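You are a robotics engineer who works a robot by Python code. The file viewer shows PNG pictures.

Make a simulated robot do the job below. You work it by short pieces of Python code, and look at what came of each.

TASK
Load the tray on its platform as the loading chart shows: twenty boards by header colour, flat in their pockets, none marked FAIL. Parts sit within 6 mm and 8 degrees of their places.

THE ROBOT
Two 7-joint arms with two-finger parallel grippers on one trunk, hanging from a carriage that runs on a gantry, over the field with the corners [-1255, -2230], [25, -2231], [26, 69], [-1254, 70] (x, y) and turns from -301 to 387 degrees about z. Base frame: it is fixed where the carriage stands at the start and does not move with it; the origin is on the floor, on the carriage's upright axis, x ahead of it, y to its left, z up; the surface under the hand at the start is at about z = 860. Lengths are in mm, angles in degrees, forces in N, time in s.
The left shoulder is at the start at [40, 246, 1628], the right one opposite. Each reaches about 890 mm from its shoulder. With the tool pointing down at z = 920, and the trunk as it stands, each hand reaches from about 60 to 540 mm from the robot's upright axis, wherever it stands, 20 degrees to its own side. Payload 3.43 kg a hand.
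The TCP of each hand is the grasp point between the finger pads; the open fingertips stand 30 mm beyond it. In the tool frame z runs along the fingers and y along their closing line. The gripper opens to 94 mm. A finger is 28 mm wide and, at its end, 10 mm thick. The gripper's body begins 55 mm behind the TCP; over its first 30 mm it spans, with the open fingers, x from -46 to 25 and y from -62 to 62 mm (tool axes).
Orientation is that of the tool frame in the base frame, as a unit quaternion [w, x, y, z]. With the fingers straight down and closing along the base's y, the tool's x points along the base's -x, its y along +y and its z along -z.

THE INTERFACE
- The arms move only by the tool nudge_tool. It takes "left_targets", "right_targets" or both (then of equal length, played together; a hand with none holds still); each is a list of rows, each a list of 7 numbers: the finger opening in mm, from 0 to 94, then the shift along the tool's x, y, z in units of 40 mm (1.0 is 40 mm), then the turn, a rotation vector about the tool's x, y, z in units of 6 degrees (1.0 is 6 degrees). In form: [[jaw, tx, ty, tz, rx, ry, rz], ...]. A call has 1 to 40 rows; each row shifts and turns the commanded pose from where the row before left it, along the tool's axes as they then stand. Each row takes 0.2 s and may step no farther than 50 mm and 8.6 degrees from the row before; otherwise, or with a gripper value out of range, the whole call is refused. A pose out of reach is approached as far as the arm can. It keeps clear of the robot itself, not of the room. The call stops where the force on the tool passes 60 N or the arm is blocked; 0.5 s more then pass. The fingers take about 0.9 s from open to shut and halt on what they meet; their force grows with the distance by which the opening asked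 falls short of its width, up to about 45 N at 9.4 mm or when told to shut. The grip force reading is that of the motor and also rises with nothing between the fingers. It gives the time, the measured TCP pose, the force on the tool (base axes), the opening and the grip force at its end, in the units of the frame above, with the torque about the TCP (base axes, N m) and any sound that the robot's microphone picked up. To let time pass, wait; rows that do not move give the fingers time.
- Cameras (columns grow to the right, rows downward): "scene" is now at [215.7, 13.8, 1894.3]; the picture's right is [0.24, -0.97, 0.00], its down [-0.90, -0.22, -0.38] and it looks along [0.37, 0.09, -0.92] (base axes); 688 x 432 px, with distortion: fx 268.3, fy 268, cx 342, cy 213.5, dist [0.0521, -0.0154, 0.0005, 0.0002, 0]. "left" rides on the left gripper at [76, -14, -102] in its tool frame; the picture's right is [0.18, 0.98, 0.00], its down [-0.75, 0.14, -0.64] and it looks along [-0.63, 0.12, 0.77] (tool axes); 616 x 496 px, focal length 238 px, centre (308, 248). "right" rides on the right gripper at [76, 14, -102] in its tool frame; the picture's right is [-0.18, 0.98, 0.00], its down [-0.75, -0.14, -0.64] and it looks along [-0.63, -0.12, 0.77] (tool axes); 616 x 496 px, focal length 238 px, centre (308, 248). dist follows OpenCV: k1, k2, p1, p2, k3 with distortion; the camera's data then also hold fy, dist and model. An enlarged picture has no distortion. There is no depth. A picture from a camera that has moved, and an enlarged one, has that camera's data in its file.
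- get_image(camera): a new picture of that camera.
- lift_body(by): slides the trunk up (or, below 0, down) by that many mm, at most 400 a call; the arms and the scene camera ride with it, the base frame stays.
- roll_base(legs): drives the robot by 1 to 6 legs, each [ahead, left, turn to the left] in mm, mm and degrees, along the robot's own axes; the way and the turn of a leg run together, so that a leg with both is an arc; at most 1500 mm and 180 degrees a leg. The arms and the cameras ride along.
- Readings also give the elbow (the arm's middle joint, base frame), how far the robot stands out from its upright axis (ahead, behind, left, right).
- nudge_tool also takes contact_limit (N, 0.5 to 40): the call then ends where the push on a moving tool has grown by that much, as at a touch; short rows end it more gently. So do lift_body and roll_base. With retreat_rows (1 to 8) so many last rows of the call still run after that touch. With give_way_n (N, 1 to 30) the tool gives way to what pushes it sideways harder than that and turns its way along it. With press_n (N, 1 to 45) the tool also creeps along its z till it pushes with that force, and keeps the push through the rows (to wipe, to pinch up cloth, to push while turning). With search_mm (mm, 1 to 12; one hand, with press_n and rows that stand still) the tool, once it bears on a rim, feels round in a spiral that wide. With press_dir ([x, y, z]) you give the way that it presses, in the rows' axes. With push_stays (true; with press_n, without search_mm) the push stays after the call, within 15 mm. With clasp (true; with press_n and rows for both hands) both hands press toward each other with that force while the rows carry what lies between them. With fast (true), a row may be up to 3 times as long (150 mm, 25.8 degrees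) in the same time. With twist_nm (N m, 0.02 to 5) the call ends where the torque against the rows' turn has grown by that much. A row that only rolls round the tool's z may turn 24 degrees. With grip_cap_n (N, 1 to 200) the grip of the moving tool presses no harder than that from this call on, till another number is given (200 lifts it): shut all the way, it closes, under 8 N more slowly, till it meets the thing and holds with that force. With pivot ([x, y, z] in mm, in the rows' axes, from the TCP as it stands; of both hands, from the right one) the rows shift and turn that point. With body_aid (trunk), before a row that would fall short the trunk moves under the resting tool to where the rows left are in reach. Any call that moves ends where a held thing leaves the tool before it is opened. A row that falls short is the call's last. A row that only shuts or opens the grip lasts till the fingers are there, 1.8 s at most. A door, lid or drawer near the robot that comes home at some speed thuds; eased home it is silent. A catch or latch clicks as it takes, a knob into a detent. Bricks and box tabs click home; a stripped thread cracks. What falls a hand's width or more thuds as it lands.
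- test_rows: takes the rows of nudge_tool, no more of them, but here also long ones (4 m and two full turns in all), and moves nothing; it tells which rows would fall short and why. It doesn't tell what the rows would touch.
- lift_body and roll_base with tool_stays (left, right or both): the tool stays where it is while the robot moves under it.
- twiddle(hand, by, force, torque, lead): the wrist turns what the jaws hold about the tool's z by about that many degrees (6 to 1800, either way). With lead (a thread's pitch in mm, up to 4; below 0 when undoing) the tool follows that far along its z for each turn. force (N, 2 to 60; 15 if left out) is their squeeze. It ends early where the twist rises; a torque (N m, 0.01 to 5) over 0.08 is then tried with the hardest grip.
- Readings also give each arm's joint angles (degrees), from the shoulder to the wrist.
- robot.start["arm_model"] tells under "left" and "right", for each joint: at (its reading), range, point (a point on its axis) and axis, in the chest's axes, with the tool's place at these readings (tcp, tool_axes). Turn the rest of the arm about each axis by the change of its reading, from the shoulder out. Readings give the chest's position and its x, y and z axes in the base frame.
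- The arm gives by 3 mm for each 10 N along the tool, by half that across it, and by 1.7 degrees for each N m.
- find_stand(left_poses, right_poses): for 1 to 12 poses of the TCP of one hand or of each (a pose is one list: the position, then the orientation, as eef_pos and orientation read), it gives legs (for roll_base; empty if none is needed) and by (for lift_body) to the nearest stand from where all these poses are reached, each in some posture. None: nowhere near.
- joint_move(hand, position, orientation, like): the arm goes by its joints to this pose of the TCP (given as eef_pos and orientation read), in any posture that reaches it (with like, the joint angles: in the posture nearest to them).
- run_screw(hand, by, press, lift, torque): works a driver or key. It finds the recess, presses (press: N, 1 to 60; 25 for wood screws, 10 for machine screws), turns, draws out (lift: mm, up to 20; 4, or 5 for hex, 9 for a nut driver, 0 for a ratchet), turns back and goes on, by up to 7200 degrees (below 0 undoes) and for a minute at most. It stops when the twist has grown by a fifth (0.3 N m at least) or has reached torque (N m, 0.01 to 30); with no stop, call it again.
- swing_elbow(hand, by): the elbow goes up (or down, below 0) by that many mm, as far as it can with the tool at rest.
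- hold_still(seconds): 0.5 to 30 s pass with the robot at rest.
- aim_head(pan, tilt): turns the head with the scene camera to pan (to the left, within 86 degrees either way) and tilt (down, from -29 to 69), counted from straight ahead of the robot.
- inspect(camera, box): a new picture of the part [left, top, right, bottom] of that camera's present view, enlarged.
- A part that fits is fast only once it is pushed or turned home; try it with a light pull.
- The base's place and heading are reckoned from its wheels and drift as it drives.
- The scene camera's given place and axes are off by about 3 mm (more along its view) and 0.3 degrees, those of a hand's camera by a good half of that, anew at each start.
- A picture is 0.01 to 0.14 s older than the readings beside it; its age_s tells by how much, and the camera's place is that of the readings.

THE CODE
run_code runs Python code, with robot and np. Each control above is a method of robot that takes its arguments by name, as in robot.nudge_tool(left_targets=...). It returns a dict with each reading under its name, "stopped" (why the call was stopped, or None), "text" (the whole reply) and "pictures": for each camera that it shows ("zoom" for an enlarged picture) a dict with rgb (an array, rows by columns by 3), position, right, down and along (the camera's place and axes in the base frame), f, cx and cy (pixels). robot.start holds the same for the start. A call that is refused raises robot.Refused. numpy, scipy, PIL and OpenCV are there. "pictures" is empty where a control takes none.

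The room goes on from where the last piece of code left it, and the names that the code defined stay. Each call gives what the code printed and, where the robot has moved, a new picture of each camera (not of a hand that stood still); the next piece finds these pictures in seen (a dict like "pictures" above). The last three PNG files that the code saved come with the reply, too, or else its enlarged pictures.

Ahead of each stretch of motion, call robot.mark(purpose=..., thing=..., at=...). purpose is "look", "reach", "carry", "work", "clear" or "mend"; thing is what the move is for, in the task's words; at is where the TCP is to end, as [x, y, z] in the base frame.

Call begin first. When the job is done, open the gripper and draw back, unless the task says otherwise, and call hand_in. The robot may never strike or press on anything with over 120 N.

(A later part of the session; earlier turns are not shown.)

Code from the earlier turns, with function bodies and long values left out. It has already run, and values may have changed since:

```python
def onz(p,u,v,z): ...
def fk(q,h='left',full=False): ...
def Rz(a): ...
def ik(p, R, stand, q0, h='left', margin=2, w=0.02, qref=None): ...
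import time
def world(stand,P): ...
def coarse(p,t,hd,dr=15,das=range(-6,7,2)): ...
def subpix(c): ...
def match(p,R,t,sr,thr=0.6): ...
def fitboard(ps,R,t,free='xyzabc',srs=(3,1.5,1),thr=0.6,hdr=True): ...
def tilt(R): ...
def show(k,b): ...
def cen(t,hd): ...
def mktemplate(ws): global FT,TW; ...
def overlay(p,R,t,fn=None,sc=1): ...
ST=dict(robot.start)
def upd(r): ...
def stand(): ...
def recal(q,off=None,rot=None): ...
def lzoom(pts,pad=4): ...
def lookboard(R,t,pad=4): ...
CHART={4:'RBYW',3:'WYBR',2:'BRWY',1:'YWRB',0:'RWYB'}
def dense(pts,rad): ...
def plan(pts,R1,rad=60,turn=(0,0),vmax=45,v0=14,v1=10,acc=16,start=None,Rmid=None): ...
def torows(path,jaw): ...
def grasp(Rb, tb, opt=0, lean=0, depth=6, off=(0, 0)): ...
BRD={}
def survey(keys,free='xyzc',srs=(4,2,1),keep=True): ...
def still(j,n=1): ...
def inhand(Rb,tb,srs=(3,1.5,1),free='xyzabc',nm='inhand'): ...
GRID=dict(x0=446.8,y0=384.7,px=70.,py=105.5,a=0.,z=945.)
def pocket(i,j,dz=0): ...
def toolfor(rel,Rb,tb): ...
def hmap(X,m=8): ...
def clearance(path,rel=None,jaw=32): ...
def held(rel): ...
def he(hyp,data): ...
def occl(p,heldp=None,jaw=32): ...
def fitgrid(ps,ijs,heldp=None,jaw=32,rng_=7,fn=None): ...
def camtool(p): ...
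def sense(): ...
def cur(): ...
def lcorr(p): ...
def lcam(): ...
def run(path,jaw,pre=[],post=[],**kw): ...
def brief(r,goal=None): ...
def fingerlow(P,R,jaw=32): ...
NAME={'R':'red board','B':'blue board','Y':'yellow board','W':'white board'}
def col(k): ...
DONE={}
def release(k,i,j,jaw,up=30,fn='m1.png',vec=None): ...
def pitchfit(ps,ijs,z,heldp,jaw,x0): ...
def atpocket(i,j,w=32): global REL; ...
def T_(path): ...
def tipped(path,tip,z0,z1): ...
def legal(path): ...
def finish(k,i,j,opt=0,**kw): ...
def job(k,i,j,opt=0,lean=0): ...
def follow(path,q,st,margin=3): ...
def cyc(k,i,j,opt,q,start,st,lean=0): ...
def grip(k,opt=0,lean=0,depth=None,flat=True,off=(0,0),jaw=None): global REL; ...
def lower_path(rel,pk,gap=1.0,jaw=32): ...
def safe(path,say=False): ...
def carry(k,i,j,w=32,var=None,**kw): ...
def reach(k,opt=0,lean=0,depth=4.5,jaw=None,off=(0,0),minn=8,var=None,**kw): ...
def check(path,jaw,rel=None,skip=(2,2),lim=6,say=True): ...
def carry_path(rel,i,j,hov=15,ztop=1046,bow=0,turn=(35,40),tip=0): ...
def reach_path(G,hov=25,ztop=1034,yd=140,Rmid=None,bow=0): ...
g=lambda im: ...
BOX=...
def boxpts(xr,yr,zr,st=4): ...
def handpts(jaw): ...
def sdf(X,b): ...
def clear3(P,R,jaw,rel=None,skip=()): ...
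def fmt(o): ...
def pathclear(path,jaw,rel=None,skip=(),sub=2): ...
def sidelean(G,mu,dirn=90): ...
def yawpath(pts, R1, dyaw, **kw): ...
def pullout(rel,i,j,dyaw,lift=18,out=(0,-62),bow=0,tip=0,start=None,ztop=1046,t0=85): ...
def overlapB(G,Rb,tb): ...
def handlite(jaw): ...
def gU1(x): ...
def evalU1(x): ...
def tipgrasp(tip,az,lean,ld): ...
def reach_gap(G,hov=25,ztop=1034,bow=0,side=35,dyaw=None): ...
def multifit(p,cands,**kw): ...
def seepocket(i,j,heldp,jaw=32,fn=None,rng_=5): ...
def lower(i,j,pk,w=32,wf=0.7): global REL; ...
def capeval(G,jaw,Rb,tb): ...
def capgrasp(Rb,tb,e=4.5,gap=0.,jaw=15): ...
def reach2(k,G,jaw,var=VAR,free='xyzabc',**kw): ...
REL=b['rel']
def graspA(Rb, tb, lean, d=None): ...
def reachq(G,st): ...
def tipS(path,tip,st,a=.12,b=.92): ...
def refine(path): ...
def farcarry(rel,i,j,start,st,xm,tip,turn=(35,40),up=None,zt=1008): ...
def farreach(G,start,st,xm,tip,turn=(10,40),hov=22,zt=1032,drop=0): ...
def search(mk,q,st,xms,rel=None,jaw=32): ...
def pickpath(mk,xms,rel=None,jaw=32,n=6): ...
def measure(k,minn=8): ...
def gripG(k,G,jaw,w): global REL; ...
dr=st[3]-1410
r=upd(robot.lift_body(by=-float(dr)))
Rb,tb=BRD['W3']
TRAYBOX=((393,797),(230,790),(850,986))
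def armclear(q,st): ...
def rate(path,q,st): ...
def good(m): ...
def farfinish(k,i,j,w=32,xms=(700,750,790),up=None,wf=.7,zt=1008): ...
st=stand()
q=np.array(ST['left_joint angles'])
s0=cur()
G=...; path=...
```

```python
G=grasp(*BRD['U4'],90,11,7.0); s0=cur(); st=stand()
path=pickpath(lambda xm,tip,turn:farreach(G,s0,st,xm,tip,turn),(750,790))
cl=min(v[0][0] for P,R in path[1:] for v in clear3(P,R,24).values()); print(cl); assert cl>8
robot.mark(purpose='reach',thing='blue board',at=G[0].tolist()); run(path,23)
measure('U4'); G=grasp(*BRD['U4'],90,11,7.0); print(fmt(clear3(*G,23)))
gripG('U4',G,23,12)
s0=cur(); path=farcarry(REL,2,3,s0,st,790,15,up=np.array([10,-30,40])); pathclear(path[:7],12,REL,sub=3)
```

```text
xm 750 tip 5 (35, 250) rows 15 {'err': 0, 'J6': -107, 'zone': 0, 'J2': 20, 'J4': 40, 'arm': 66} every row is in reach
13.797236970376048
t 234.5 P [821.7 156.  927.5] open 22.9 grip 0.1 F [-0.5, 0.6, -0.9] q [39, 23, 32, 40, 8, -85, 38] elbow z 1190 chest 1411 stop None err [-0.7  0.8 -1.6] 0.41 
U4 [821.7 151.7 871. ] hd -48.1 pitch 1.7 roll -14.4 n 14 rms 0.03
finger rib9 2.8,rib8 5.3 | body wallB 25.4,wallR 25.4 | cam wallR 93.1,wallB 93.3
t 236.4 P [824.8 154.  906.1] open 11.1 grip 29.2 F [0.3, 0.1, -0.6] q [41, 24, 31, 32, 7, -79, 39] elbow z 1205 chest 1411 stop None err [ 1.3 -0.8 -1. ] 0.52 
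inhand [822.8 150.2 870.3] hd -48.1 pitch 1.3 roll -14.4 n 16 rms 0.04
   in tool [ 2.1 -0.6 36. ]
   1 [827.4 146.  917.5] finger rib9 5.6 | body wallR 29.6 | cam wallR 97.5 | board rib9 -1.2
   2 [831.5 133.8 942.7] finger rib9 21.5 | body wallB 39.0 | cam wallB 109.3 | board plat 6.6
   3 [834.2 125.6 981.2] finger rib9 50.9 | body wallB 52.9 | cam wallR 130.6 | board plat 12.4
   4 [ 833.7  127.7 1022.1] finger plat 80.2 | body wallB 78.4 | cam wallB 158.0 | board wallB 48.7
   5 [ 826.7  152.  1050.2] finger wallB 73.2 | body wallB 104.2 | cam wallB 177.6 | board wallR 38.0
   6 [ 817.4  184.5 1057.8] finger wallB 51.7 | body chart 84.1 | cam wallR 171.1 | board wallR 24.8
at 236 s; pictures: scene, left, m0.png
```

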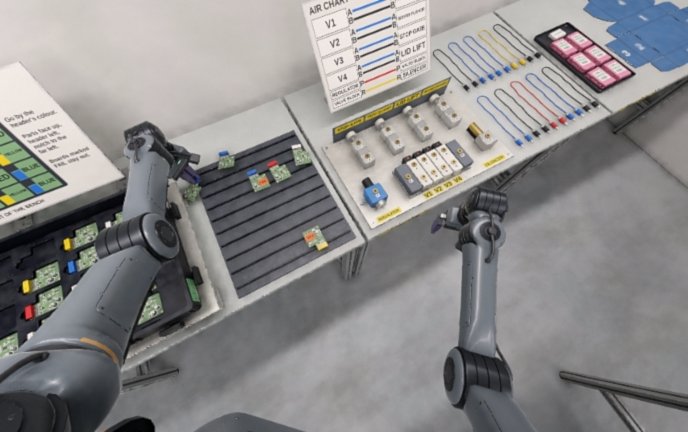

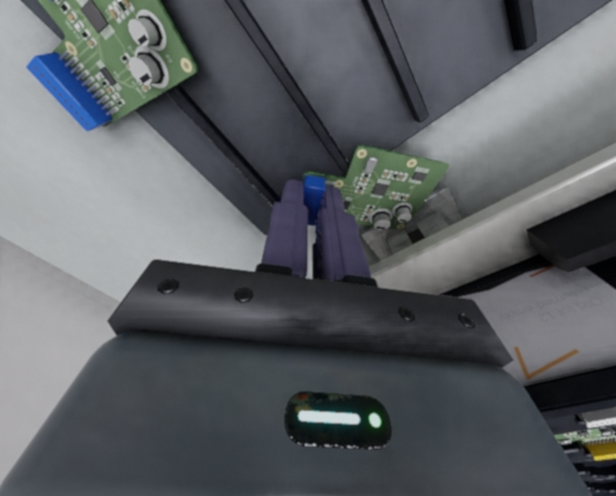

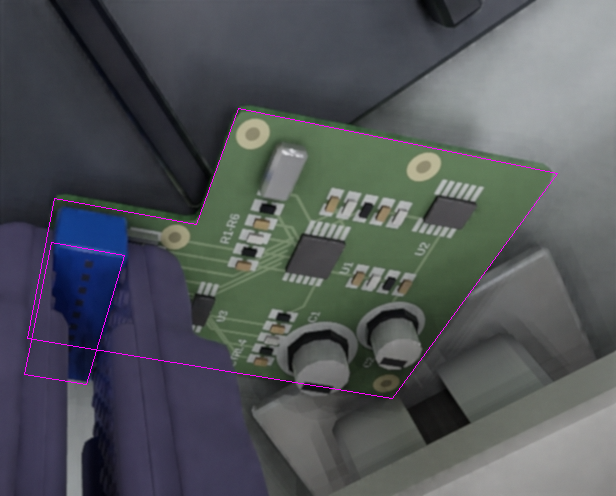

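```python
def farcarry(rel,i,j,start,st,xm,tip,turn=(35,40),up=None,zt=1008):
    P,R=start; T=toolfor(rel,*pocket(i,j,17)); E=T[0]; ztop=zt+(E[2]-17-GRID['z'])+1.25*tip*.8
    ups=[P+np.array(u,float) for u in([(-12,0,70)] if up is None else up)]; A=ups[-1]
    pts=ups+([[xm-.3*(xm-A[0]),min(120,A[1]+200),ztop]] if A[1]<60 else [[A[0],A[1],ztop]])+[[xm,280,ztop]]+([[E[0],E[1]-10,ztop]] if j==0 else [[.75*E[0]+.25*xm,E[1]-90,ztop]])+[E]
    if len(ups)>1: turn=(60,turn[1])
    return refine(tipS(plan(pts,T[1],rad=60,turn=turn,start=start,vmax=44,v0=8 if len(ups)>1 else 14,acc=10 if len(ups)>1 else 16),tip,st))
UP=[(0,0,12),(6,-28,38)]
path=farcarry(REL,2,3,s0,st,790,15,up=UP); pathclear(path[:7],12,REL,sub=3)
path=pickpath(lambda xm,tip,turn:farcarry(REL,2,3,s0,st,xm,tip,turn,up=UP),(750,790),REL,13)
```

```text
1 [825.1 152.5 914.5] finger rib9 4.6 | body wallB 27.5 | cam wallR 95.3 | board leg -0.5
   2 [827.2 142.5 928.4] finger rib9 14.8 | body wallB 31.8 | cam wallR 100.7 | board leg 3.8
   3 [829.7 131.1 951.4] finger rib9 31.7 | body wallB 41.4 | cam wallR 114.6 | board plat 4.6
   4 [830.6 126.7 986. ] finger rib9 58.4 | body wallB 56.5 | cam wallB 133.9 | board plat 17.6
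   5 [ 829.3  131.4 1025.8] finger plat 81.8 | body wallB 80.1 | cam wallB 157.1 | board wallR 44.6
   6 [ 822.4  157.8 1051.5] finger wallB 68.0 | body chart 102.5 | cam wallB 174.8 | board wallR 31.5
xm 750 tip 20 (35, 40) rows 26 {'err': 0, 'J6': -111, 'zone': 0, 'J2': 21, 'J4': 31, 'arm': 64} every row is in reach
at 236 s; pictures: scene
```

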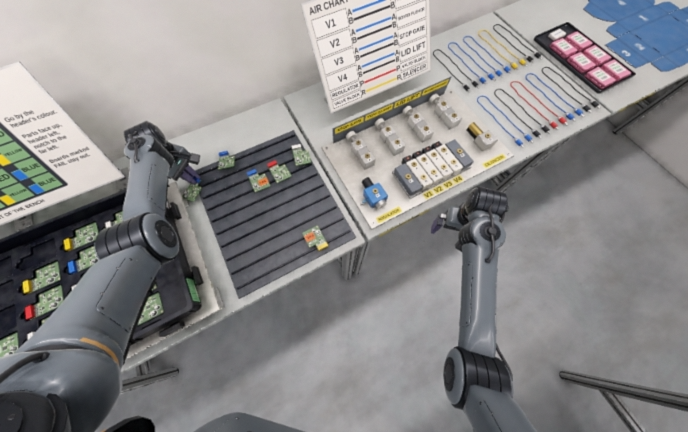

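```python
def farcarry(rel,i,j,start,st,xm,tip,turn=(35,40),up=None,zt=1008):
    P,R=start; T=toolfor(rel,*pocket(i,j,17)); E=T[0]; ztop=zt+(E[2]-17-GRID['z'])+1.25*tip*.8
    ups=[P+np.array(u,float) for u in([(-12,0,70)] if up is None else up)]; A=ups[-1]
    pts=ups+([[xm-.3*(xm-A[0]),min(120,A[1]+200),ztop]] if A[1]<60 else [[A[0],A[1],ztop]])+[[xm,280,ztop]]
    if j==0: pts+=[[E[0],E[1]-10,ztop]]
    else:
        f=lambda y: xm+(E[0]-xm)*((y-280)/(E[1]-280))**1.3
        pts+=[[f(370),370,ztop-4],[f(470),470,E[2]+18+tip]]
    pts+=[E]
    if len(ups)>1: turn=(60,turn[1])
    return refine(tipS(plan(pts,T[1],rad=60,turn=turn,start=start,vmax=44,v0=8 if len(ups)>1 else 14,acc=10 if len(ups)>1 else 16),tip,st))
p=lookboard(*BRD['B0'],8); bb=fitboard([p],*BRD['B0'],srs=(6,3,1.5,1)); show('B0',bb)
if bb and bb['n']>=9 and bb['rms']<.1: BRD['B0']=(bb['R'],bb['t'])
path=pickpath(lambda xm,tip,turn:farcarry(REL,2,3,s0,st,xm,tip,turn,up=UP),(720,750,780),REL,13)
print(clearance(path,REL,13)); print([round(min(v[0][0] for v in clear3(P,R,12,REL).values())) for P,R in path])
```

```text
B0 [885.3  33.9 863.1] hd -17.1 pitch -15.6 roll -4.6 n 10 rms 0.05
Traceback (most recent call last):
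  File "code87", line 15, in <module>
    path=pickpath(lambda xm,tip,turn:farcarry(REL,2,3,s0,st,xm,tip,turn,up=UP),(720,750,780),REL,13)
  File "code82", line 8, in pickpath
    raise RuntimeError('no path')
RuntimeError: no path
at 236 s; pictures: 887_zoom.png
```

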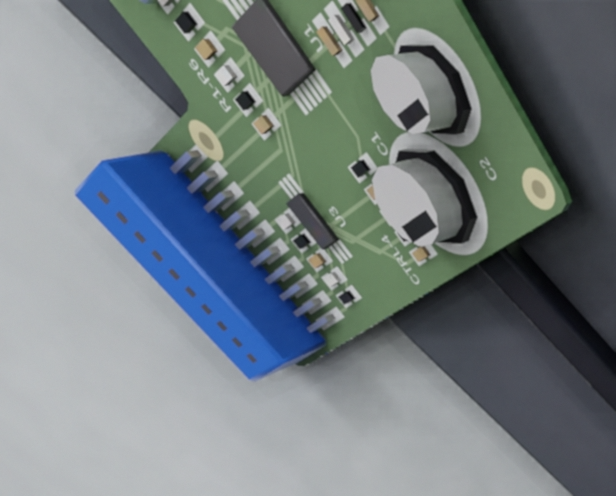

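```python
q=np.array(ST['left_joint angles'])
for xm,tip in((720,5),(720,10),(750,5),(750,10),(750,15)):
    path=farcarry(REL,2,3,s0,st,xm,tip,up=UP); qs,m=rate(path,q,st); print(xm,tip,{a:round(v,1) for a,v in m.items()},legal(path),clearance(path,REL,13)); print('    ',[round(min(v[0][0] for v in clear3(P,R,12,REL).values())) for P,R in path])
```

```text
720 5 {'err': np.float64(4.6), 'J6': np.float64(-112.0), 'zone': 0, 'J2': np.float64(18.4), 'J4': np.float64(30.6), 'arm': np.float64(61.0)} True [-61, -51, -34, 31, 70, 66, 19, 19, 21, 24, 28, 54, 52, 48, 42, 36, 30, 25, 22, 19, 16, 13, 11, 10, 9]
     [-1, 1, 10, 11, 45, 42, 27, 20, 21, 25, 28, 31, 43, 59, 55, 49, 42, 37, 32, 28, 25, 23, 20, 18, 16, 15]
720 10 {'err': np.float64(0.0), 'J6': np.float64(-112.0), 'zone': 0, 'J2': np.float64(22.0), 'J4': np.float64(30.6), 'arm': np.float64(65.6)} True [-61, -50, -33, 31, 70, 67, 20, 19, 22, 23, 27, 53, 51, 47, 41, 35, 29, 23, 20, 17, 15, 13, 11, 10, 9]
     [-1, 1, 10, 11, 45, 44, 31, 21, 21, 23, 26, 30, 42, 58, 54, 48, 41, 35, 30, 27, 24, 22, 20, 18, 16, 15]
750 5 {'err': np.float64(0.0), 'J6': np.float64(-112.0), 'zone': 0, 'J2': np.float64(22.0), 'J4': np.float64(30.6), 'arm': np.float64(76.3)} True [-61, -51, -34, 31, 69, 66, 19, 19, 21, 28, 55, 54, 51, 46, 40, 34, 29, 24, 21, 18, 16, 13, 11, 10, 9]
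     [-1, 1, 10, 11, 45, 42, 25, 20, 22, 25, 29, 37, 43, 46, 50, 47, 41, 35, 31, 28, 25, 22, 20, 18, 16, 15]
750 10 {'err': np.float64(0.0), 'J6': np.float64(-111.0), 'zone': 0, 'J2': np.float64(22.0), 'J4': np.float64(30.2), 'arm': np.float64(76.9)} True [-61, -51, -34, 31, 70, 67, 20, 20, 23, 27, 27, 53, 50, 45, 39, 33, 27, 23, 19, 17, 15, 13, 11, 10, 9]
     [-1, 1, 10, 11, 45, 44, 29, 21, 22, 25, 28, 35, 45, 47, 51, 46, 39, 34, 29, 26, 24, 22, 20, 18, 16, 15]
750 15 {'err': np.float64(0.0), 'J6': np.float64(-107.6), 'zone': 0, 'J2': np.float64(22.0), 'J4': np.float64(30.5), 'arm': np.float64(69.9)} True [-61, -51, -35, 28, 64, 67, 22, 20, 22, 22, 26, 53, 51, 47, 42, 36, 30, 25, 20, 17, 15, 14, 13, 11, 10, 9]
     [-1, 1, 9, 9, 40, 45, 34, 24, 22, 23, 25, 29, 41, 48, 50, 49, 43, 37, 31, 27, 24, 22, 21, 20, 18, 17, 15]
at 236 s; pictures: none, as the robot has not moved
```

```python
def search(mk,q,st,xms,rel=None,jaw=32):
    for cost,xm,tip,turn in sorted([(tip*6+(xm-xms[0])*.7+(20 if turn[1]>100 else 0),xm,tip,turn) for xm in xms for tip in(0,5,9,13,17,21) for turn in((35,40),(35,250))]):
        path=mk(xm,tip,turn); qs,m=rate(path,q,st)
        if good(m) and legal(path) and min(clearance(path,rel,jaw)[3:-2])>8: yield xm,tip,turn,path,qs,m
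farfinish('U4',2,3,13,xms=(750,),up=UP,wf=.85);
```

```text
xm 750 tip 13 (35, 40) rows 26 {'err': 0, 'J6': -109, 'zone': 0, 'J2': 22, 'J4': 30, 'arm': 73} every row is in reach
t 242.3 P [594.5 705.2 997.8] open 11.1 grip 29.7 F [0.2, 0.5, -0.8] q [-1, 54, 78, 31, 38, -94, 100] elbow z 1233 chest 1411 stop None err [0.3 0.7 1. ] 0.32 
inhand [589.3 706.  962.3] hd 90.2 pitch 0.1 roll 0.2 n 13 rms 0.02
   in tool [ 2.1 -0.7 35.9]
grid d [0.44, -0.12, -0.8, 0.05] score 0.75 n 476
grid d [0.46, -0.11, 1.01, 0.04] score 0.75 n 488
grid d [0.59, 1.86, -1.13, 0.3] score 0.73 n 469
   board - pocket [-0.3  1.  18.9]
board above floor at release 6.1
t 243.2 P [594.  702.3 975.5] open 11.1 grip 29.8 F [-0.5, -0.5, -0.9] q [0, 55, 80, 27, 36, -90, 102] elbow z 1235 chest 1411 stop None err [-0.7 -2.1 -1.4] 0.28 
inhand [589.  702.9 939.9] hd 90.0 pitch -0.2 roll -0.2 n 13 rms 0.02
   in tool [ 2.1 -0.7 35.8]
grid d [1.91, 1.71, -0.16, -0.03] score 0.57 n 325
grid d [-0.37, -1.95, -0.7, -0.03] score 0.68 n 340
grid d [1.26, 3.21, 0.34, -0.09] score 0.64 n 327
   in pocket [ 0.2 -0.3 -1.8] yaw -0.0
t 244.7 P [596.3 704.8 998.3] open 20.8 grip 0.0 F [0.1, 0.4, -0.8] q [-1, 54, 78, 31, 39, -94, 99] elbow z 1236 chest 1411 stop None err [0.2 2.6 0. ] 0.22 
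seated [589.1 704.8 936. ] hd 89.9 pitch -0.0 roll -0.2 n 16 rms 0.03
grid d [-0.25, -0.61, -1.47, -0.05] score 0.75 n 515
grid d [-0.19, -0.49, 0.43, -0.07] score 0.75 n 503
grid d [0.05, 2.02, -1.66, 0.23] score 0.71 n 512
   off [ 0.3  0.2 -6.7] yaw -0.1
at 245 s; pictures: scene, left, m2.png, m1.png
```

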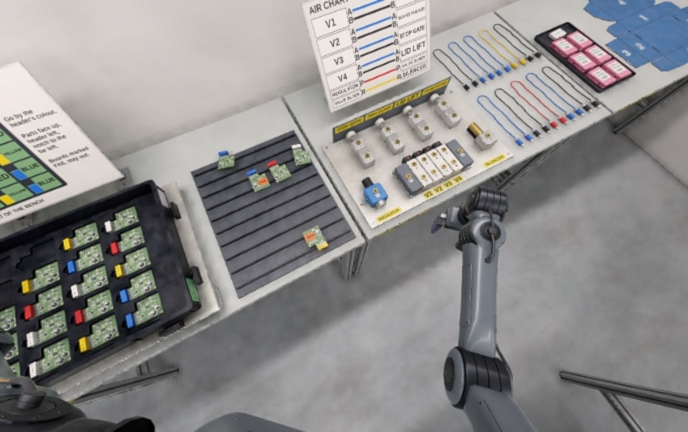

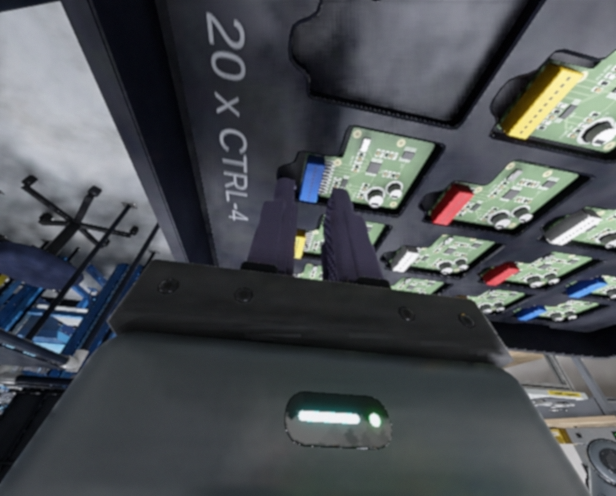

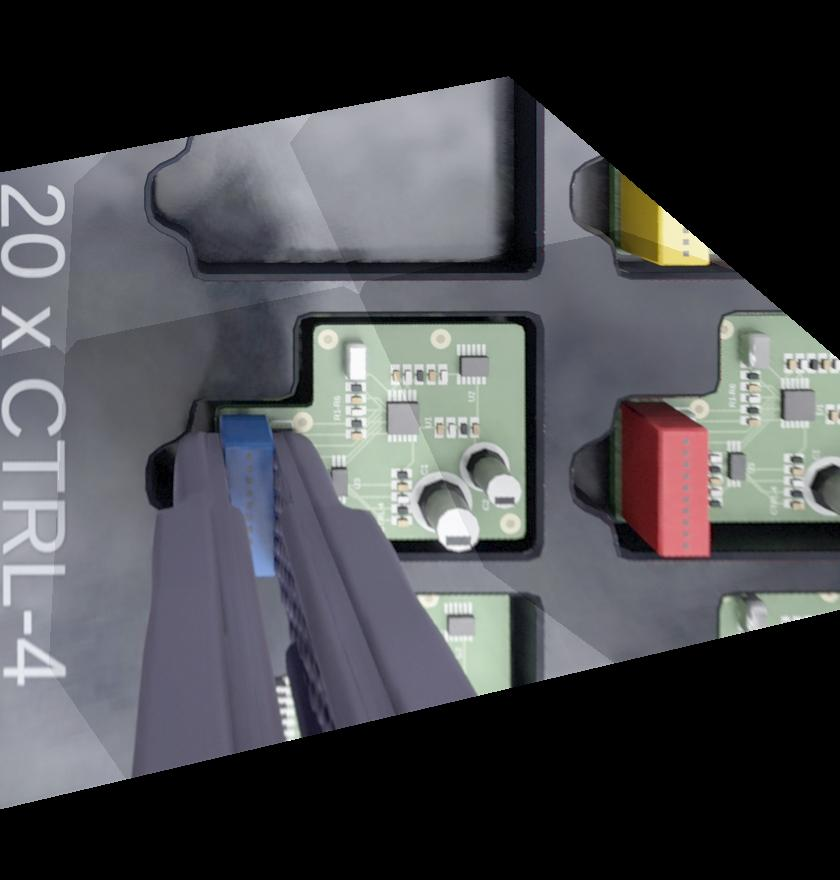

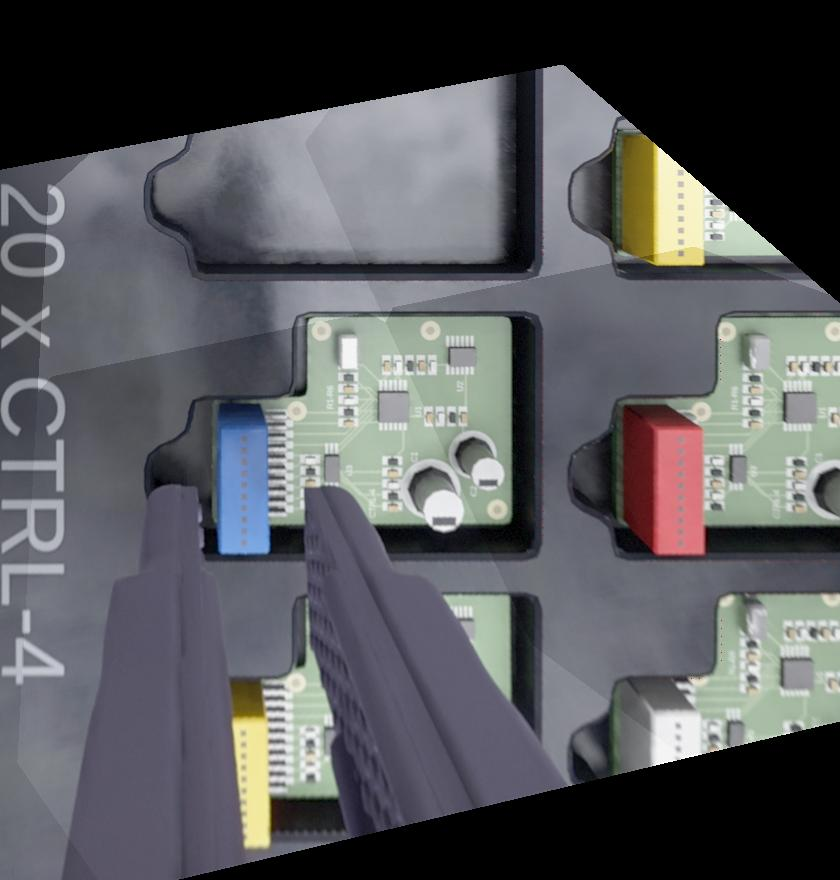

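```python
def azof(R): return np.degrees(np.arctan2(-R[1,0],-R[0,0]))
def farreach(G,start,st,xm,tip,turn=(10,40),hov=22,zt=1030,drop=0):
    P,R=start; E=G[0]-G[1][:,2]*hov+[0,0,drop]; A=E-G[1][:,2]*45
    f=lambda y: xm+(P[0]-xm)*((y-280)/(P[1]-280))**1.3
    pts=[[f(P[1]-110),P[1]-110,P[2]+12],[f(380),380,zt-6],[xm,280,zt]]
    pts+=[[xm-.3*(xm-A[0]),150,zt]]+([A] if not drop else [])+[E]
    dy=-((azof(R)-azof(G[1]))%360)
    return refine(tipS(yawpath(pts,G[1],dy,rad=60,turn=turn,start=start,v0=18,vmax=44),tip,st,a=0))
def simul(jobs,cz,xms=(750,790)):
    st=stand(); q=np.array(ST['left_joint angles']); s0=cur(); stp=st
    for k,ij,ln in jobs:
        s2=st[:3]+(cz,); G=graspA(*BRD[k],ln); rel=(G[1].T@BRD[k][0],G[1].T@(BRD[k][1]-G[0])); dr=stp[3]-cz
        r1=next(search(lambda xm,tip,turn:farreach(G,s0,stp,xm,tip,turn,drop=dr),q,stp,xms),None)
        if r1 is None:
            path=farreach(G,s0,stp,790,13,drop=dr); qs,m=rate(path,q,stp); print(k,'no reach',{a:round(v) for a,v in m.items()},min(clearance(path)[3:-2])); q=qs[-1,:7]
        else: print(k,'reach',r1[:3],len(r1[3]),{a:round(v) for a,v in r1[5].items()}); q=r1[4][-1,:7]
        q,e,a=ik(*G,s2,q); print('   pick',np.round(q),round(e,1))
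        r2=next(search(lambda xm,tip,turn:farcarry(rel,*ij,G,s2,xm,tip,turn),q,s2,xms,rel),None)
        if r2 is None:
            path=farcarry(rel,*ij,G,s2,790,17); qs,m=rate(path,q,s2); print(k,'no carry',{a:round(v) for a,v in m.items()},min(clearance(path,rel)[3:-2]))
        else: path,qs=r2[3:5]; print(k,'carry',r2[:3],len(r2[3]),{a:round(v) for a,v in r2[5].items()})
        q=qs[-1,:7]; s0=path[-1]; stp=s2; qq,e,a=ik(*toolfor(rel,*pocket(*ij,-3)),s2,q); print('   place',np.round(qq),round(e,1))
t=time.time(); simul([('R1',(4,3),20),('W2',(3,3),21),('B0',(4,2),31)],1312); print(time.time()-t)
```

```text
R1 reach (750, 0, (35, 250)) 33 {'err': 0, 'J6': -110, 'zone': -95, 'J2': 12, 'J4': 31, 'arm': 54}
   pick [ 33.  12.  -6.  69.   2. -87.  41.] 0.0
R1 no carry {'err': 0, 'J6': -103, 'zone': 0, 'J2': 12, 'J4': 43, 'arm': -18} -19
   place [  5.  56.  65.  41.  12. -85.  46.] 0.0
W2 no reach {'err': 0, 'J6': -97, 'zone': 0, 'J2': 7, 'J4': 43, 'arm': -31} -7
   pick [ 51.   7. -10.  40.  -3. -72.  34.] 0.0
W2 no carry {'err': 0, 'J6': -100, 'zone': 0, 'J2': 7, 'J4': 40, 'arm': -18} 12
   place [ -8.  43.  75.  65.  14. -93.  42.] 0.0
B0 no reach {'err': 0, 'J6': -98, 'zone': -94, 'J2': 14, 'J4': 45, 'arm': -34} 5
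   pick [ 47.  21.  22.  38.  -9. -73.   5.] 0.0
B0 no carry {'err': 0, 'J6': -102, 'zone': -95, 'J2': 18, 'J4': 38, 'arm': -22} -15
   place [ -6.  44.  48.  71.  23. -96.  57.] 0.0
25.77811312675476
at 245 s; pictures: none, as the robot has not moved
```

```python
def farcarry(rel,i,j,start,st,xm,tip,turn=(35,40),up=None,zt=1008,drop=0):
    P,R=start; T=toolfor(rel,*pocket(i,j,17)); E=T[0]; ztop=zt+(E[2]-17-GRID['z'])+1.25*tip*.8
    ups=[P+np.array(u,float) for u in([(-12,0,70)] if up is None else up)]; A=ups[-1]
    pts=ups+([[xm-.3*(xm-A[0]),min(120,A[1]+200),ztop]] if A[1]<60 else [[A[0],A[1],ztop]])+[[xm,280,ztop]]
    if j==0: pts+=[[E[0],E[1]-10,ztop]]
    elif drop: pts+=[[.5*(xm+E[0]),480,ztop]]
    else:
        f=lambda y: xm+(E[0]-xm)*((y-280)/(E[1]-280))**1.3
        pts+=[[f(370),370,ztop-4],[f(470),470,E[2]+22+tip]]
    pts+=[E+[0,0,drop]]
    if len(ups)>1: turn=(60,turn[1])
    return refine(tipS(plan(pts,T[1],rad=60,turn=turn,start=start,vmax=44,v0=8 if len(ups)>1 else 14,acc=10 if len(ups)>1 else 16),tip,st))
st=stand(); q=np.array(ST['left_joint angles']); s0=cur()
G=graspA(*BRD['R1'],20); rel=(G[1].T@BRD['R1'][0],G[1].T@(BRD['R1'][1]-G[0]))
r1=next(search(lambda xm,tip,turn:farreach(G,s0,st,xm,tip,turn),q,st,(720,750))); print('reach',r1[:3],len(r1[3]),{a:round(v) for a,v in r1[5].items()}); q=ik(*G,st,r1[4][-1,:7])[0]; print(np.round(q))
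r2=next(search(lambda xm,tip,turn:farcarry(rel,4,3,G,st,xm,tip,turn,drop=95),q,st,(720,750),rel)); print('carry',r2[:3],len(r2[3]),{a:round(v) for a,v in r2[5].items()})
s2=st[:3]+(st[3]-95,); qq,e,a=ik(*toolfor(rel,*pocket(4,3,-3)),s2,r2[4][-1,:7]); print(np.round(qq),e,armclear(qq,s2))
for hd in(-58,-63,-68):
    s2=(st[0],st[1],hd,1400); s=''
    for k,ij,lns in(('W2',(3,3),(10,15,20)),('B0',(4,2),(18,22,26))):
        for ln in lns:
            G=graspA(*BRD[k],ln); rel=(G[1].T@BRD[k][0],G[1].T@(BRD[k][1]-G[0])); T=toolfor(rel,*pocket(*ij,-4))
            s+=' | %s %d: %s %s'%(k,ln,reachq(G,s2),reachq(T,s2))
    print(hd,s)
SC=robot.get_image(camera='scene')['pictures']['scene']
print([onz(SC,u,v,z) for u,v in((560,372),(688,395),(620,432)) for z in(0,860)])
```

```text
reach (720, 5, (35, 250)) 33 {'err': 0, 'J6': -110, 'zone': -89, 'J2': 11, 'J4': 31, 'arm': 54}
[ 33.  10.  -7.  53.   6. -71.  40.]
carry (720, 0, (35, 40)) 23 {'err': 0, 'J6': -104, 'zone': 0, 'J2': 10, 'J4': 42, 'arm': 60}
[  6.  56.  64.  40.  16. -84.  42.] 0.001120612607862299 97.3342014126714
-58  | W2 10: 685/ -72  693/ -75  | W2 15: 671/ -70  681/ -76  | W2 20: 658/ -68  669/ -75  | B0 18: 716/ -65x 653/ -80  | B0 22: 703/ -62  646/ -81  | B0 26: 690/ -66  640/ -79 
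-63  | W2 10: 669/ -76  704/ -67x | W2 15: 655/ -73  691/ -72  | W2 20: 642/ -71  679/ -72  | B0 18: 707/ -66x 659/ -79  | B0 22: 693/ -69  652/ -79  | B0 26: 680/ -69  646/ -76 
-68  | W2 10: 654/ -78  717/ -65x | W2 15: 640/ -76  704/ -63x | W2 20: 627/ -72  692/ -68  | B0 18: 699/ -70  668/ -78  | B0 22: 686/ -73  661/ -77  | B0 26: 673/ -72  654/ -76 
[array([-541.9, -980.5,    0. ]), array([-165.4, -512.6,  860. ]), array([ -918.6, -1476.9,    -0. ]), array([-348.7, -754.1,  860. ]), array([ -862.1, -1045.9,     0. ]), array([-321.2, -544.4,  860. ])]
at 245 s; pictures: none, as the robot has not moved
```

```python
G=graspA(*BRD['R1'],20); s0=cur(); st=stand()
path=pickpath(lambda xm,tip,turn:farreach(G,s0,st,xm,tip,turn,hov=25),(720,750))
cl=min(v[0][0] for P,R in path[1:] for v in clear3(P,R,42).values()); print(cl); assert cl>10
robot.mark(purpose='reach',thing='red board',at=G[0].tolist()); run(path,42)
measure('R1'); Rb,tb=BRD['R1']; gripG('R1',graspA(Rz(np.degrees(np.arctan2(Rb[1,0],Rb[0,0]))),tb,20,d=7.5),42,31)
P,R=cur(); print('header top corners in tool',(np.array([(-6,0,10.6),(6,0,10.6)])@REL[0].T+REL[1]))
```

```text
xm 720 tip 5 (35, 250) rows 32 {'err': 0, 'J6': -110, 'zone': -89, 'J2': 11, 'J4': 31, 'arm': 54} every row is in reach
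9.120135366128238
Traceback (most recent call last):
  File "code92", line 4, in <module>
    cl=min(v[0][0] for P,R in path[1:] for v in clear3(P,R,42).values()); print(cl); assert cl>10
                                                                                            ^^^^^
AssertionError
at 245 s; pictures: scene
```

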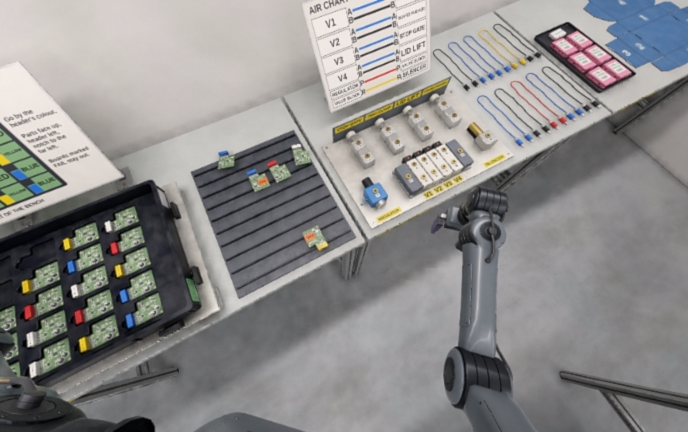

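```python
path=pickpath(lambda xm,tip,turn:farreach(G,s0,st,xm,tip,turn,hov=25,zt=1038),(720,750))
cl=min(v[0][0] for P,R in path[1:] for v in clear3(P,R,42).values()); print(cl); assert cl>12
robot.mark(purpose='reach',thing='red board',at=G[0].tolist()); run(path,42)
measure('R1'); Rb,tb=BRD['R1']; gripG('R1',graspA(Rz(np.degrees(np.arctan2(Rb[1,0],Rb[0,0]))),tb,20,d=7.5),42,31)
P,R=cur(); print('header top corners in tool',(np.array([(-6,0,10.6),(6,0,10.6)])@REL[0].T+REL[1]))
```

```text
xm 720 tip 5 (35, 250) rows 32 {'err': 0, 'J6': -110, 'zone': -92, 'J2': 11, 'J4': 31, 'arm': 55} every row is in reach
17.11323467981856
t 251.4 P [ 745.8 -102.8  938.5] open 41.9 grip 0.0 F [-0.4, -0.1, 0.2] q [32, 10, -7, 60, 8, -76, 37] elbow z 1143 chest 1410 stop None err [ 1.8 -1.6  2.9] 0.31 
R1 [ 758.3 -100.7  873.7] hd 1.5 pitch -0.1 roll -0.3 n 18 rms 0.05
t 253.2 P [ 752.7 -100.4  911.2] open 29.8 grip 26.3 F [0.3, 0.4, 1.0] q [33, 10, -6, 53, 8, -70, 38] elbow z 1148 chest 1410 stop None err [-0.8  0.4  1.3] 0.37 
inhand [ 757.6 -100.4  875.8] hd 1.4 pitch -0.2 roll -0.2 n 17 rms 0.06
   in tool [ 7.6  0.1 34.9]
header top corners in tool [[ 9.6  0.1 22.8]
 [-1.7  0.1 27. ]]
at 253 s; pictures: scene, left, m0.png
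```

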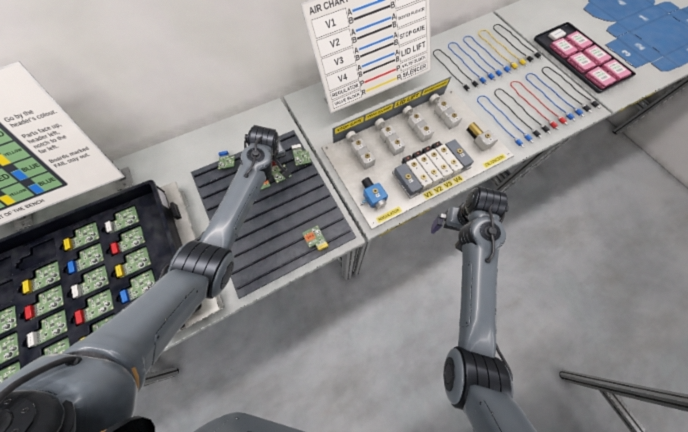

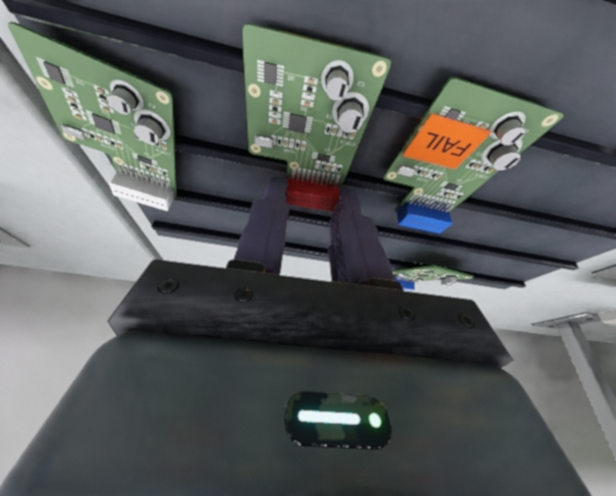

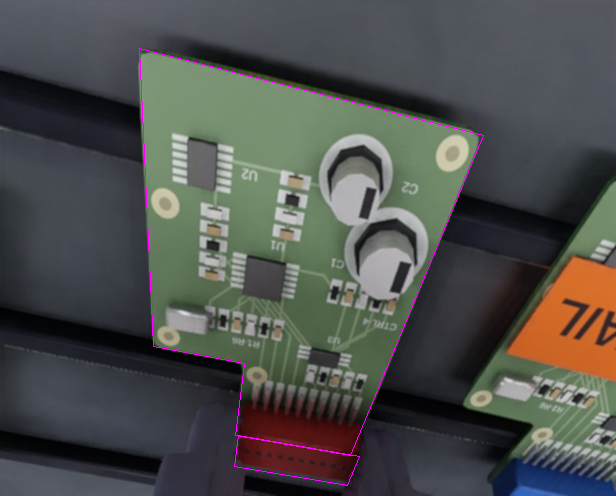

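```python
assert CHART[4][0]=='R'
s0=cur(); st=stand()
path=pickpath(lambda xm,tip,turn:farcarry(REL,4,3,s0,st,xm,tip,turn,drop=92),(720,750),REL)
cl=min(v[0][0] for P,R in path[3:] for v in clear3(P,R,31,REL).values()); print(cl); assert cl>12
robot.mark(purpose='carry',thing='red board',at=(path[-1][0]-[0,0,113]).tolist()); r=run(path,0); assert r['stopped'] is None
b=inhand(*held(REL),srs=(4,2,1)); REL=b['rel']
dz=b['t'][2]-963; assert 80<dz<100
r=upd(robot.lift_body(by=-float(dz))); sense(); brief(r); print(r['right_eef_pos'],r['right_ft_force'])
pk=atpocket(4,3)
```

```text
xm 720 tip 0 (35, 40) rows 22 {'err': 0, 'J6': -103, 'zone': 0, 'J2': 10, 'J4': 42, 'arm': 59} every row is in reach
20.16498454982161
t 258.1 P [ 730.9  699.6 1089.8] open 29.8 grip 26.3 F [0.0, 0.0, -0.5] q [7, 57, 63, 42, 21, -86, 38] elbow z 1250 chest 1410 stop None err [ 1.3 -0.8  1.3] 0.41 
inhand [ 730.8  705.1 1054.4] hd 90.0 pitch 2.0 roll -0.0 n 17 rms 0.05
   in tool [ 7.4  0.1 35.1]
t 259.9 P [ 730.5  698.8 1002.5] open 29.8 grip 25.8 F [0.1, 0.3, -0.3] q [6, 56, 63, 42, 18, -86, 41] elbow z 1159 chest 1318 stop None 
[260.8, -486.2, 828.9] [-0.1, -0.1, -0.5]
inhand [730.3 704.6 966.9] hd 89.9 pitch 4.2 roll 0.1 n 17 rms 0.05
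   in tool [ 7.2  0.1 35.3]
grid d [0.54, -1.08, -0.78, 0.08] score 0.73 n 287
grid d [0.48, -1.03, 0.95, 0.09] score 0.73 n 285
grid d [2.66, -1.82, 0.34, -0.19] score 0.78 n 286
   board - pocket [-1.9  1.  20.9]
at 260 s; pictures: scene, right, left, m2.png
```

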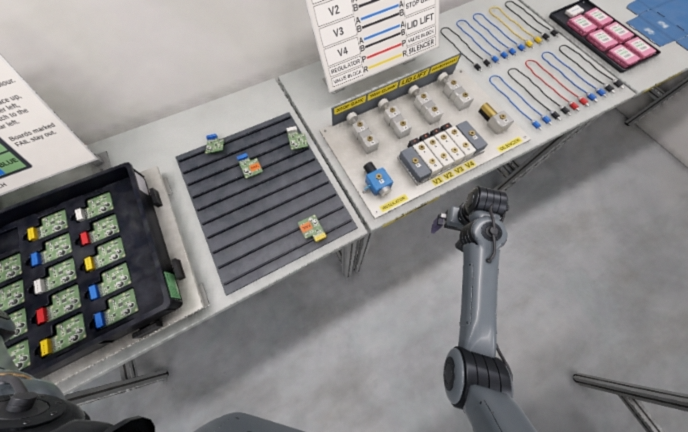

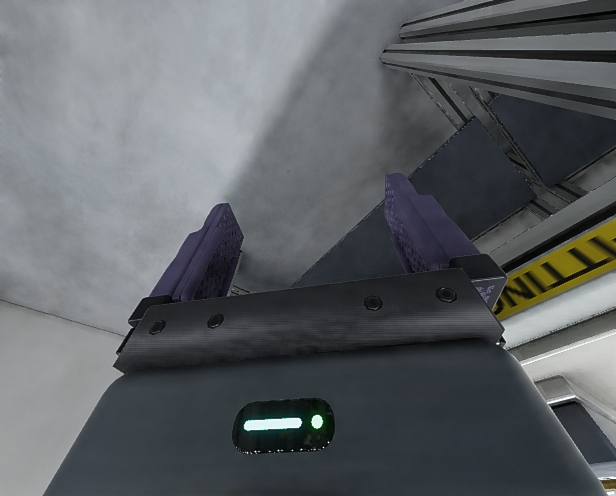

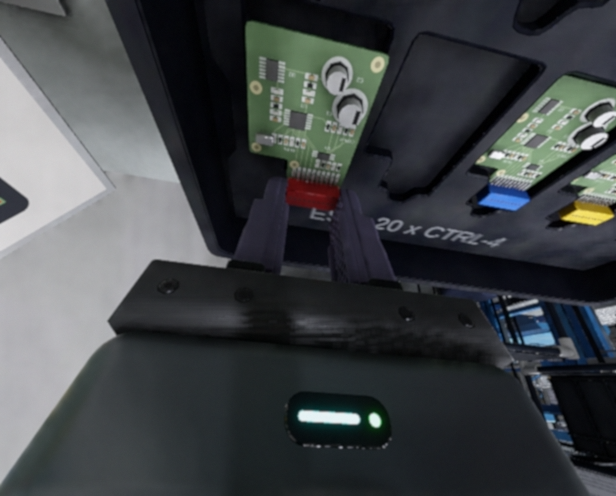

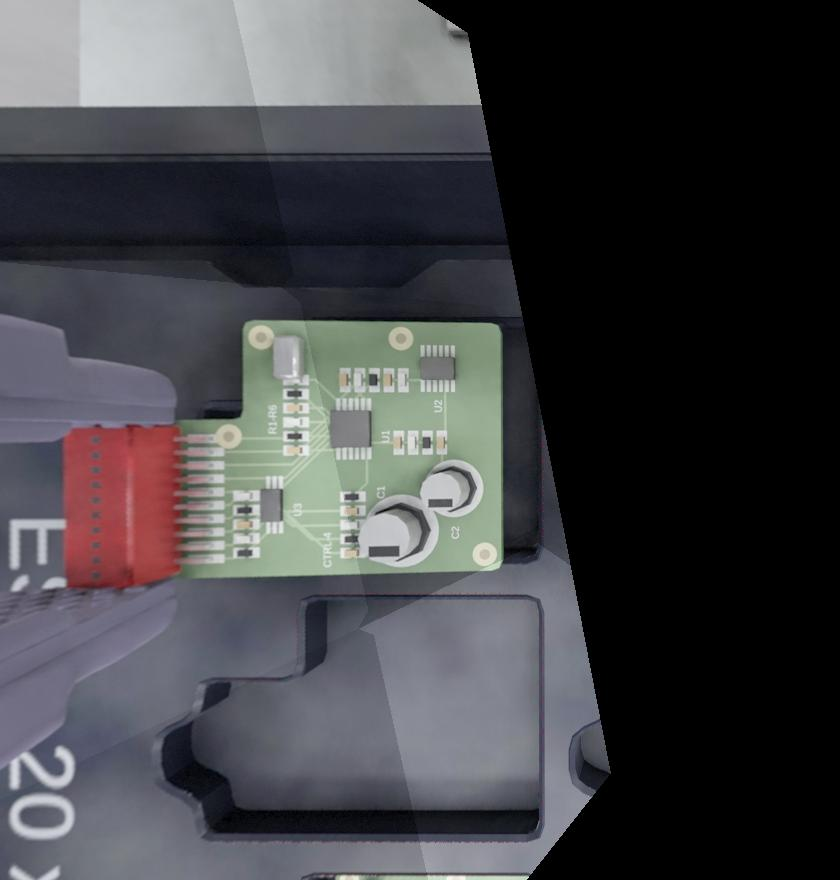

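```python
def lower(i,j,pk,w=32,wf=0.7,tl=2.5):
    global REL
    assert pk[2]>0.45
    pr=pocket(i,j)[1]; assert np.abs(pk[1]-pr).max()<5
    pk=(Rz(90+GRID['a']),wf*pk[1]+(1-wf)*pr)
    path=lower_path(REL,pk,jaw=w,gap=1.0); t=T_(path); assert t.startswith('every'),t
    r=run(path,0)
    b=inhand(*held(REL)); REL=b['rel']; pk=seepocket(i,j,(b['R'],b['t']),w,fn='m2.png',rng_=3.5); d=b['t']-pk[1]; print('   in pocket',d,'yaw %.1f'%(b['hd']-90))
    return abs(d[0])<2.3 and abs(d[1])<2.3 and b['t'][2]<945 and abs(b['hd']-90-GRID['a'])<2 and max(np.abs(tilt(b['R'])))<tl
ok=lower(4,3,(pk[0],np.array([731.2,704.,944.3]),pk[2]),wf=.8,tl=4); print(ok)
if ok:
    P,R=cur(); release('R1',4,3,40,vec=np.array([0,0,12.])-R[:,2]*11)
```

```text
board above floor at release 6.2
t 260.9 P [731.5 700.2 976.2] open 29.8 grip 25.6 F [0.6, -1.2, 1.0] q [10, 59, 65, 33, 15, -82, 41] elbow z 1174 chest 1318 stop None err [ 0.6 -1.  -2. ] 0.18 
inhand [731.5 703.3 940.3] hd 89.9 pitch 0.0 roll -0.1 n 17 rms 0.05
   in tool [ 7.2  0.1 35.3]
grid d [3.01, -2.79, -0.42, -0.42] score 0.71 n 287
grid d [1.87, -2.47, 0.1, 0.21] score 0.71 n 284
grid d [3.55, -2.67, -1.19, -0.13] score 0.69 n 289
   in pocket [-1.1  0.6 -3.5] yaw -0.1
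True
t 262.6 P [729.2 698.9 997.9] open 40.0 grip 0.1 F [-0.2, 0.0, -0.8] q [8, 58, 65, 38, 17, -87, 40] elbow z 1169 chest 1318 stop None err [-2.3  1.8 -0.8] 0.17 
seated [731.4 706.2 936.5] hd 88.9 pitch -0.1 roll -0.1 n 18 rms 0.06
grid d [1.21, -0.38, 0.26, -0.46] score 0.77 n 349
grid d [1.2, -0.34, 2.05, -0.45] score 0.77 n 325
grid d [1.2, -0.35, -1.25, -0.45] score 0.78 n 372
   off [ 0.7  1.1 -7.9] yaw -1.1
at 263 s; pictures: scene, left, m2.png, m1.png
```

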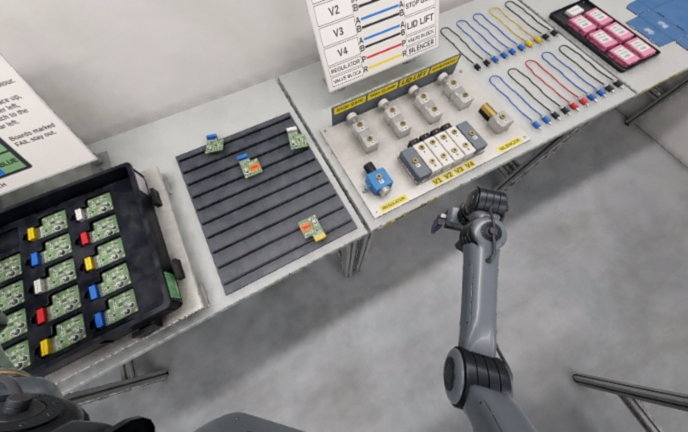

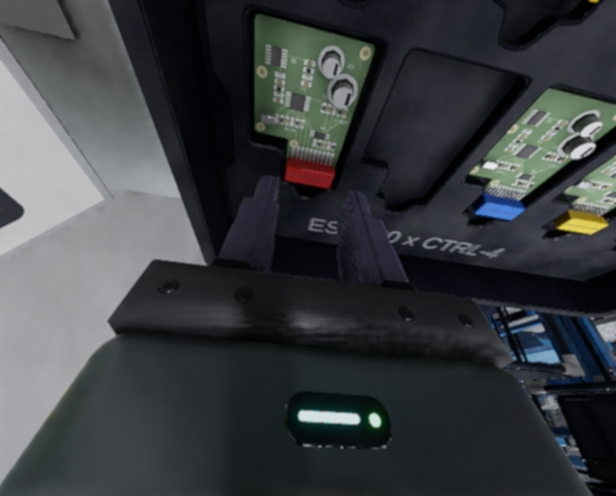

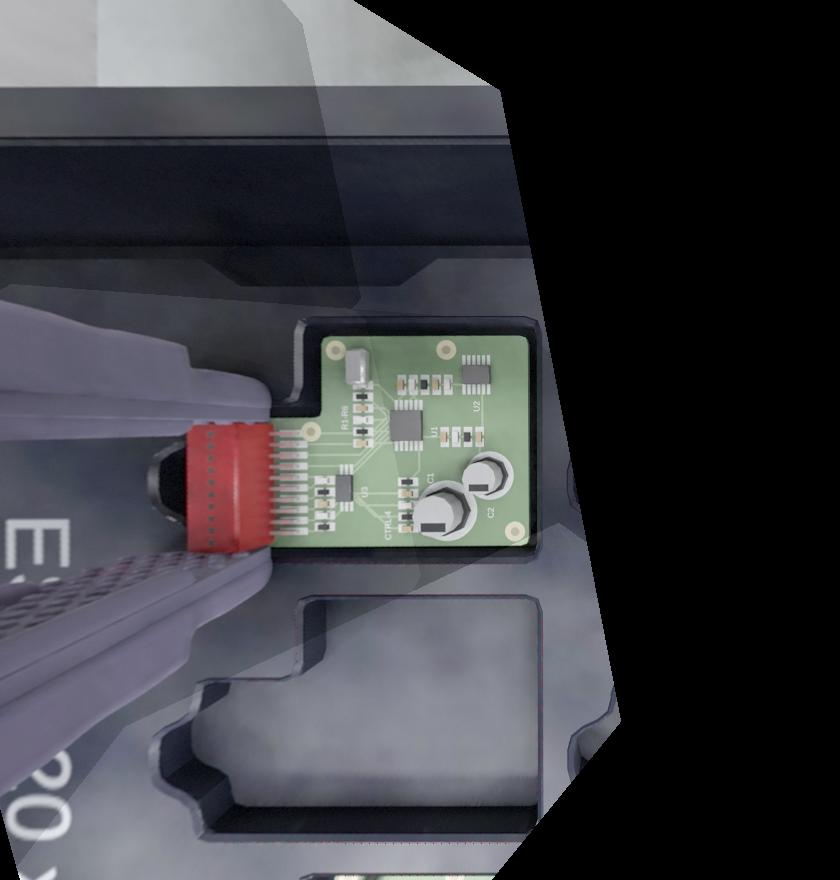

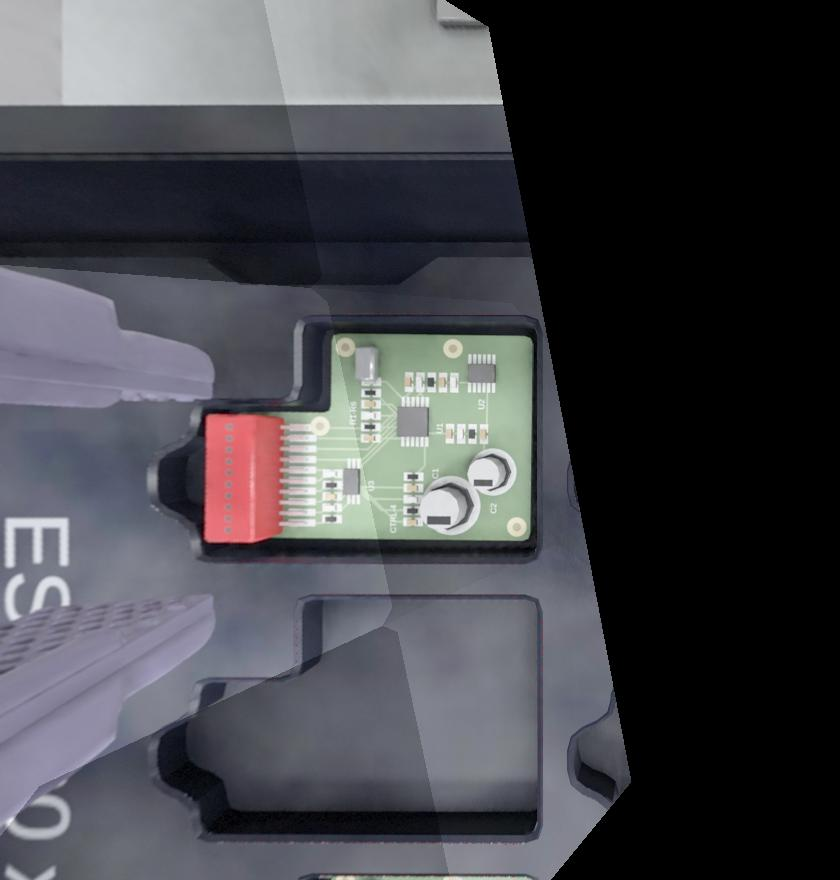

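```python
import inspect as _i
print(cur()); print(stand()); print(BRD['W2'],BRD['B0'])
```

```text
(array([729.2, 698.9, 997.9]), array([[-0. , -1. ,  0. ],
       [-1. ,  0. ,  0.3],
       [-0.3, -0. , -1. ]]))
(22.6, 64.8, np.float64(-42.16693063772754), 1318.2)
(array([[ 1. ,  0.2,  0. ],
       [-0.2,  1. ,  0. ],
       [ 0. ,  0. ,  1. ]]), array([ 783.5, -205.1,  874.8])) (array([[ 0.9,  0.3,  0.3],
       [-0.3,  1. ,  0. ],
       [-0.3, -0.1,  1. ]]), array([885.3,  33.9, 863.1]))
at 263 s; pictures: none, as the robot has not moved
```

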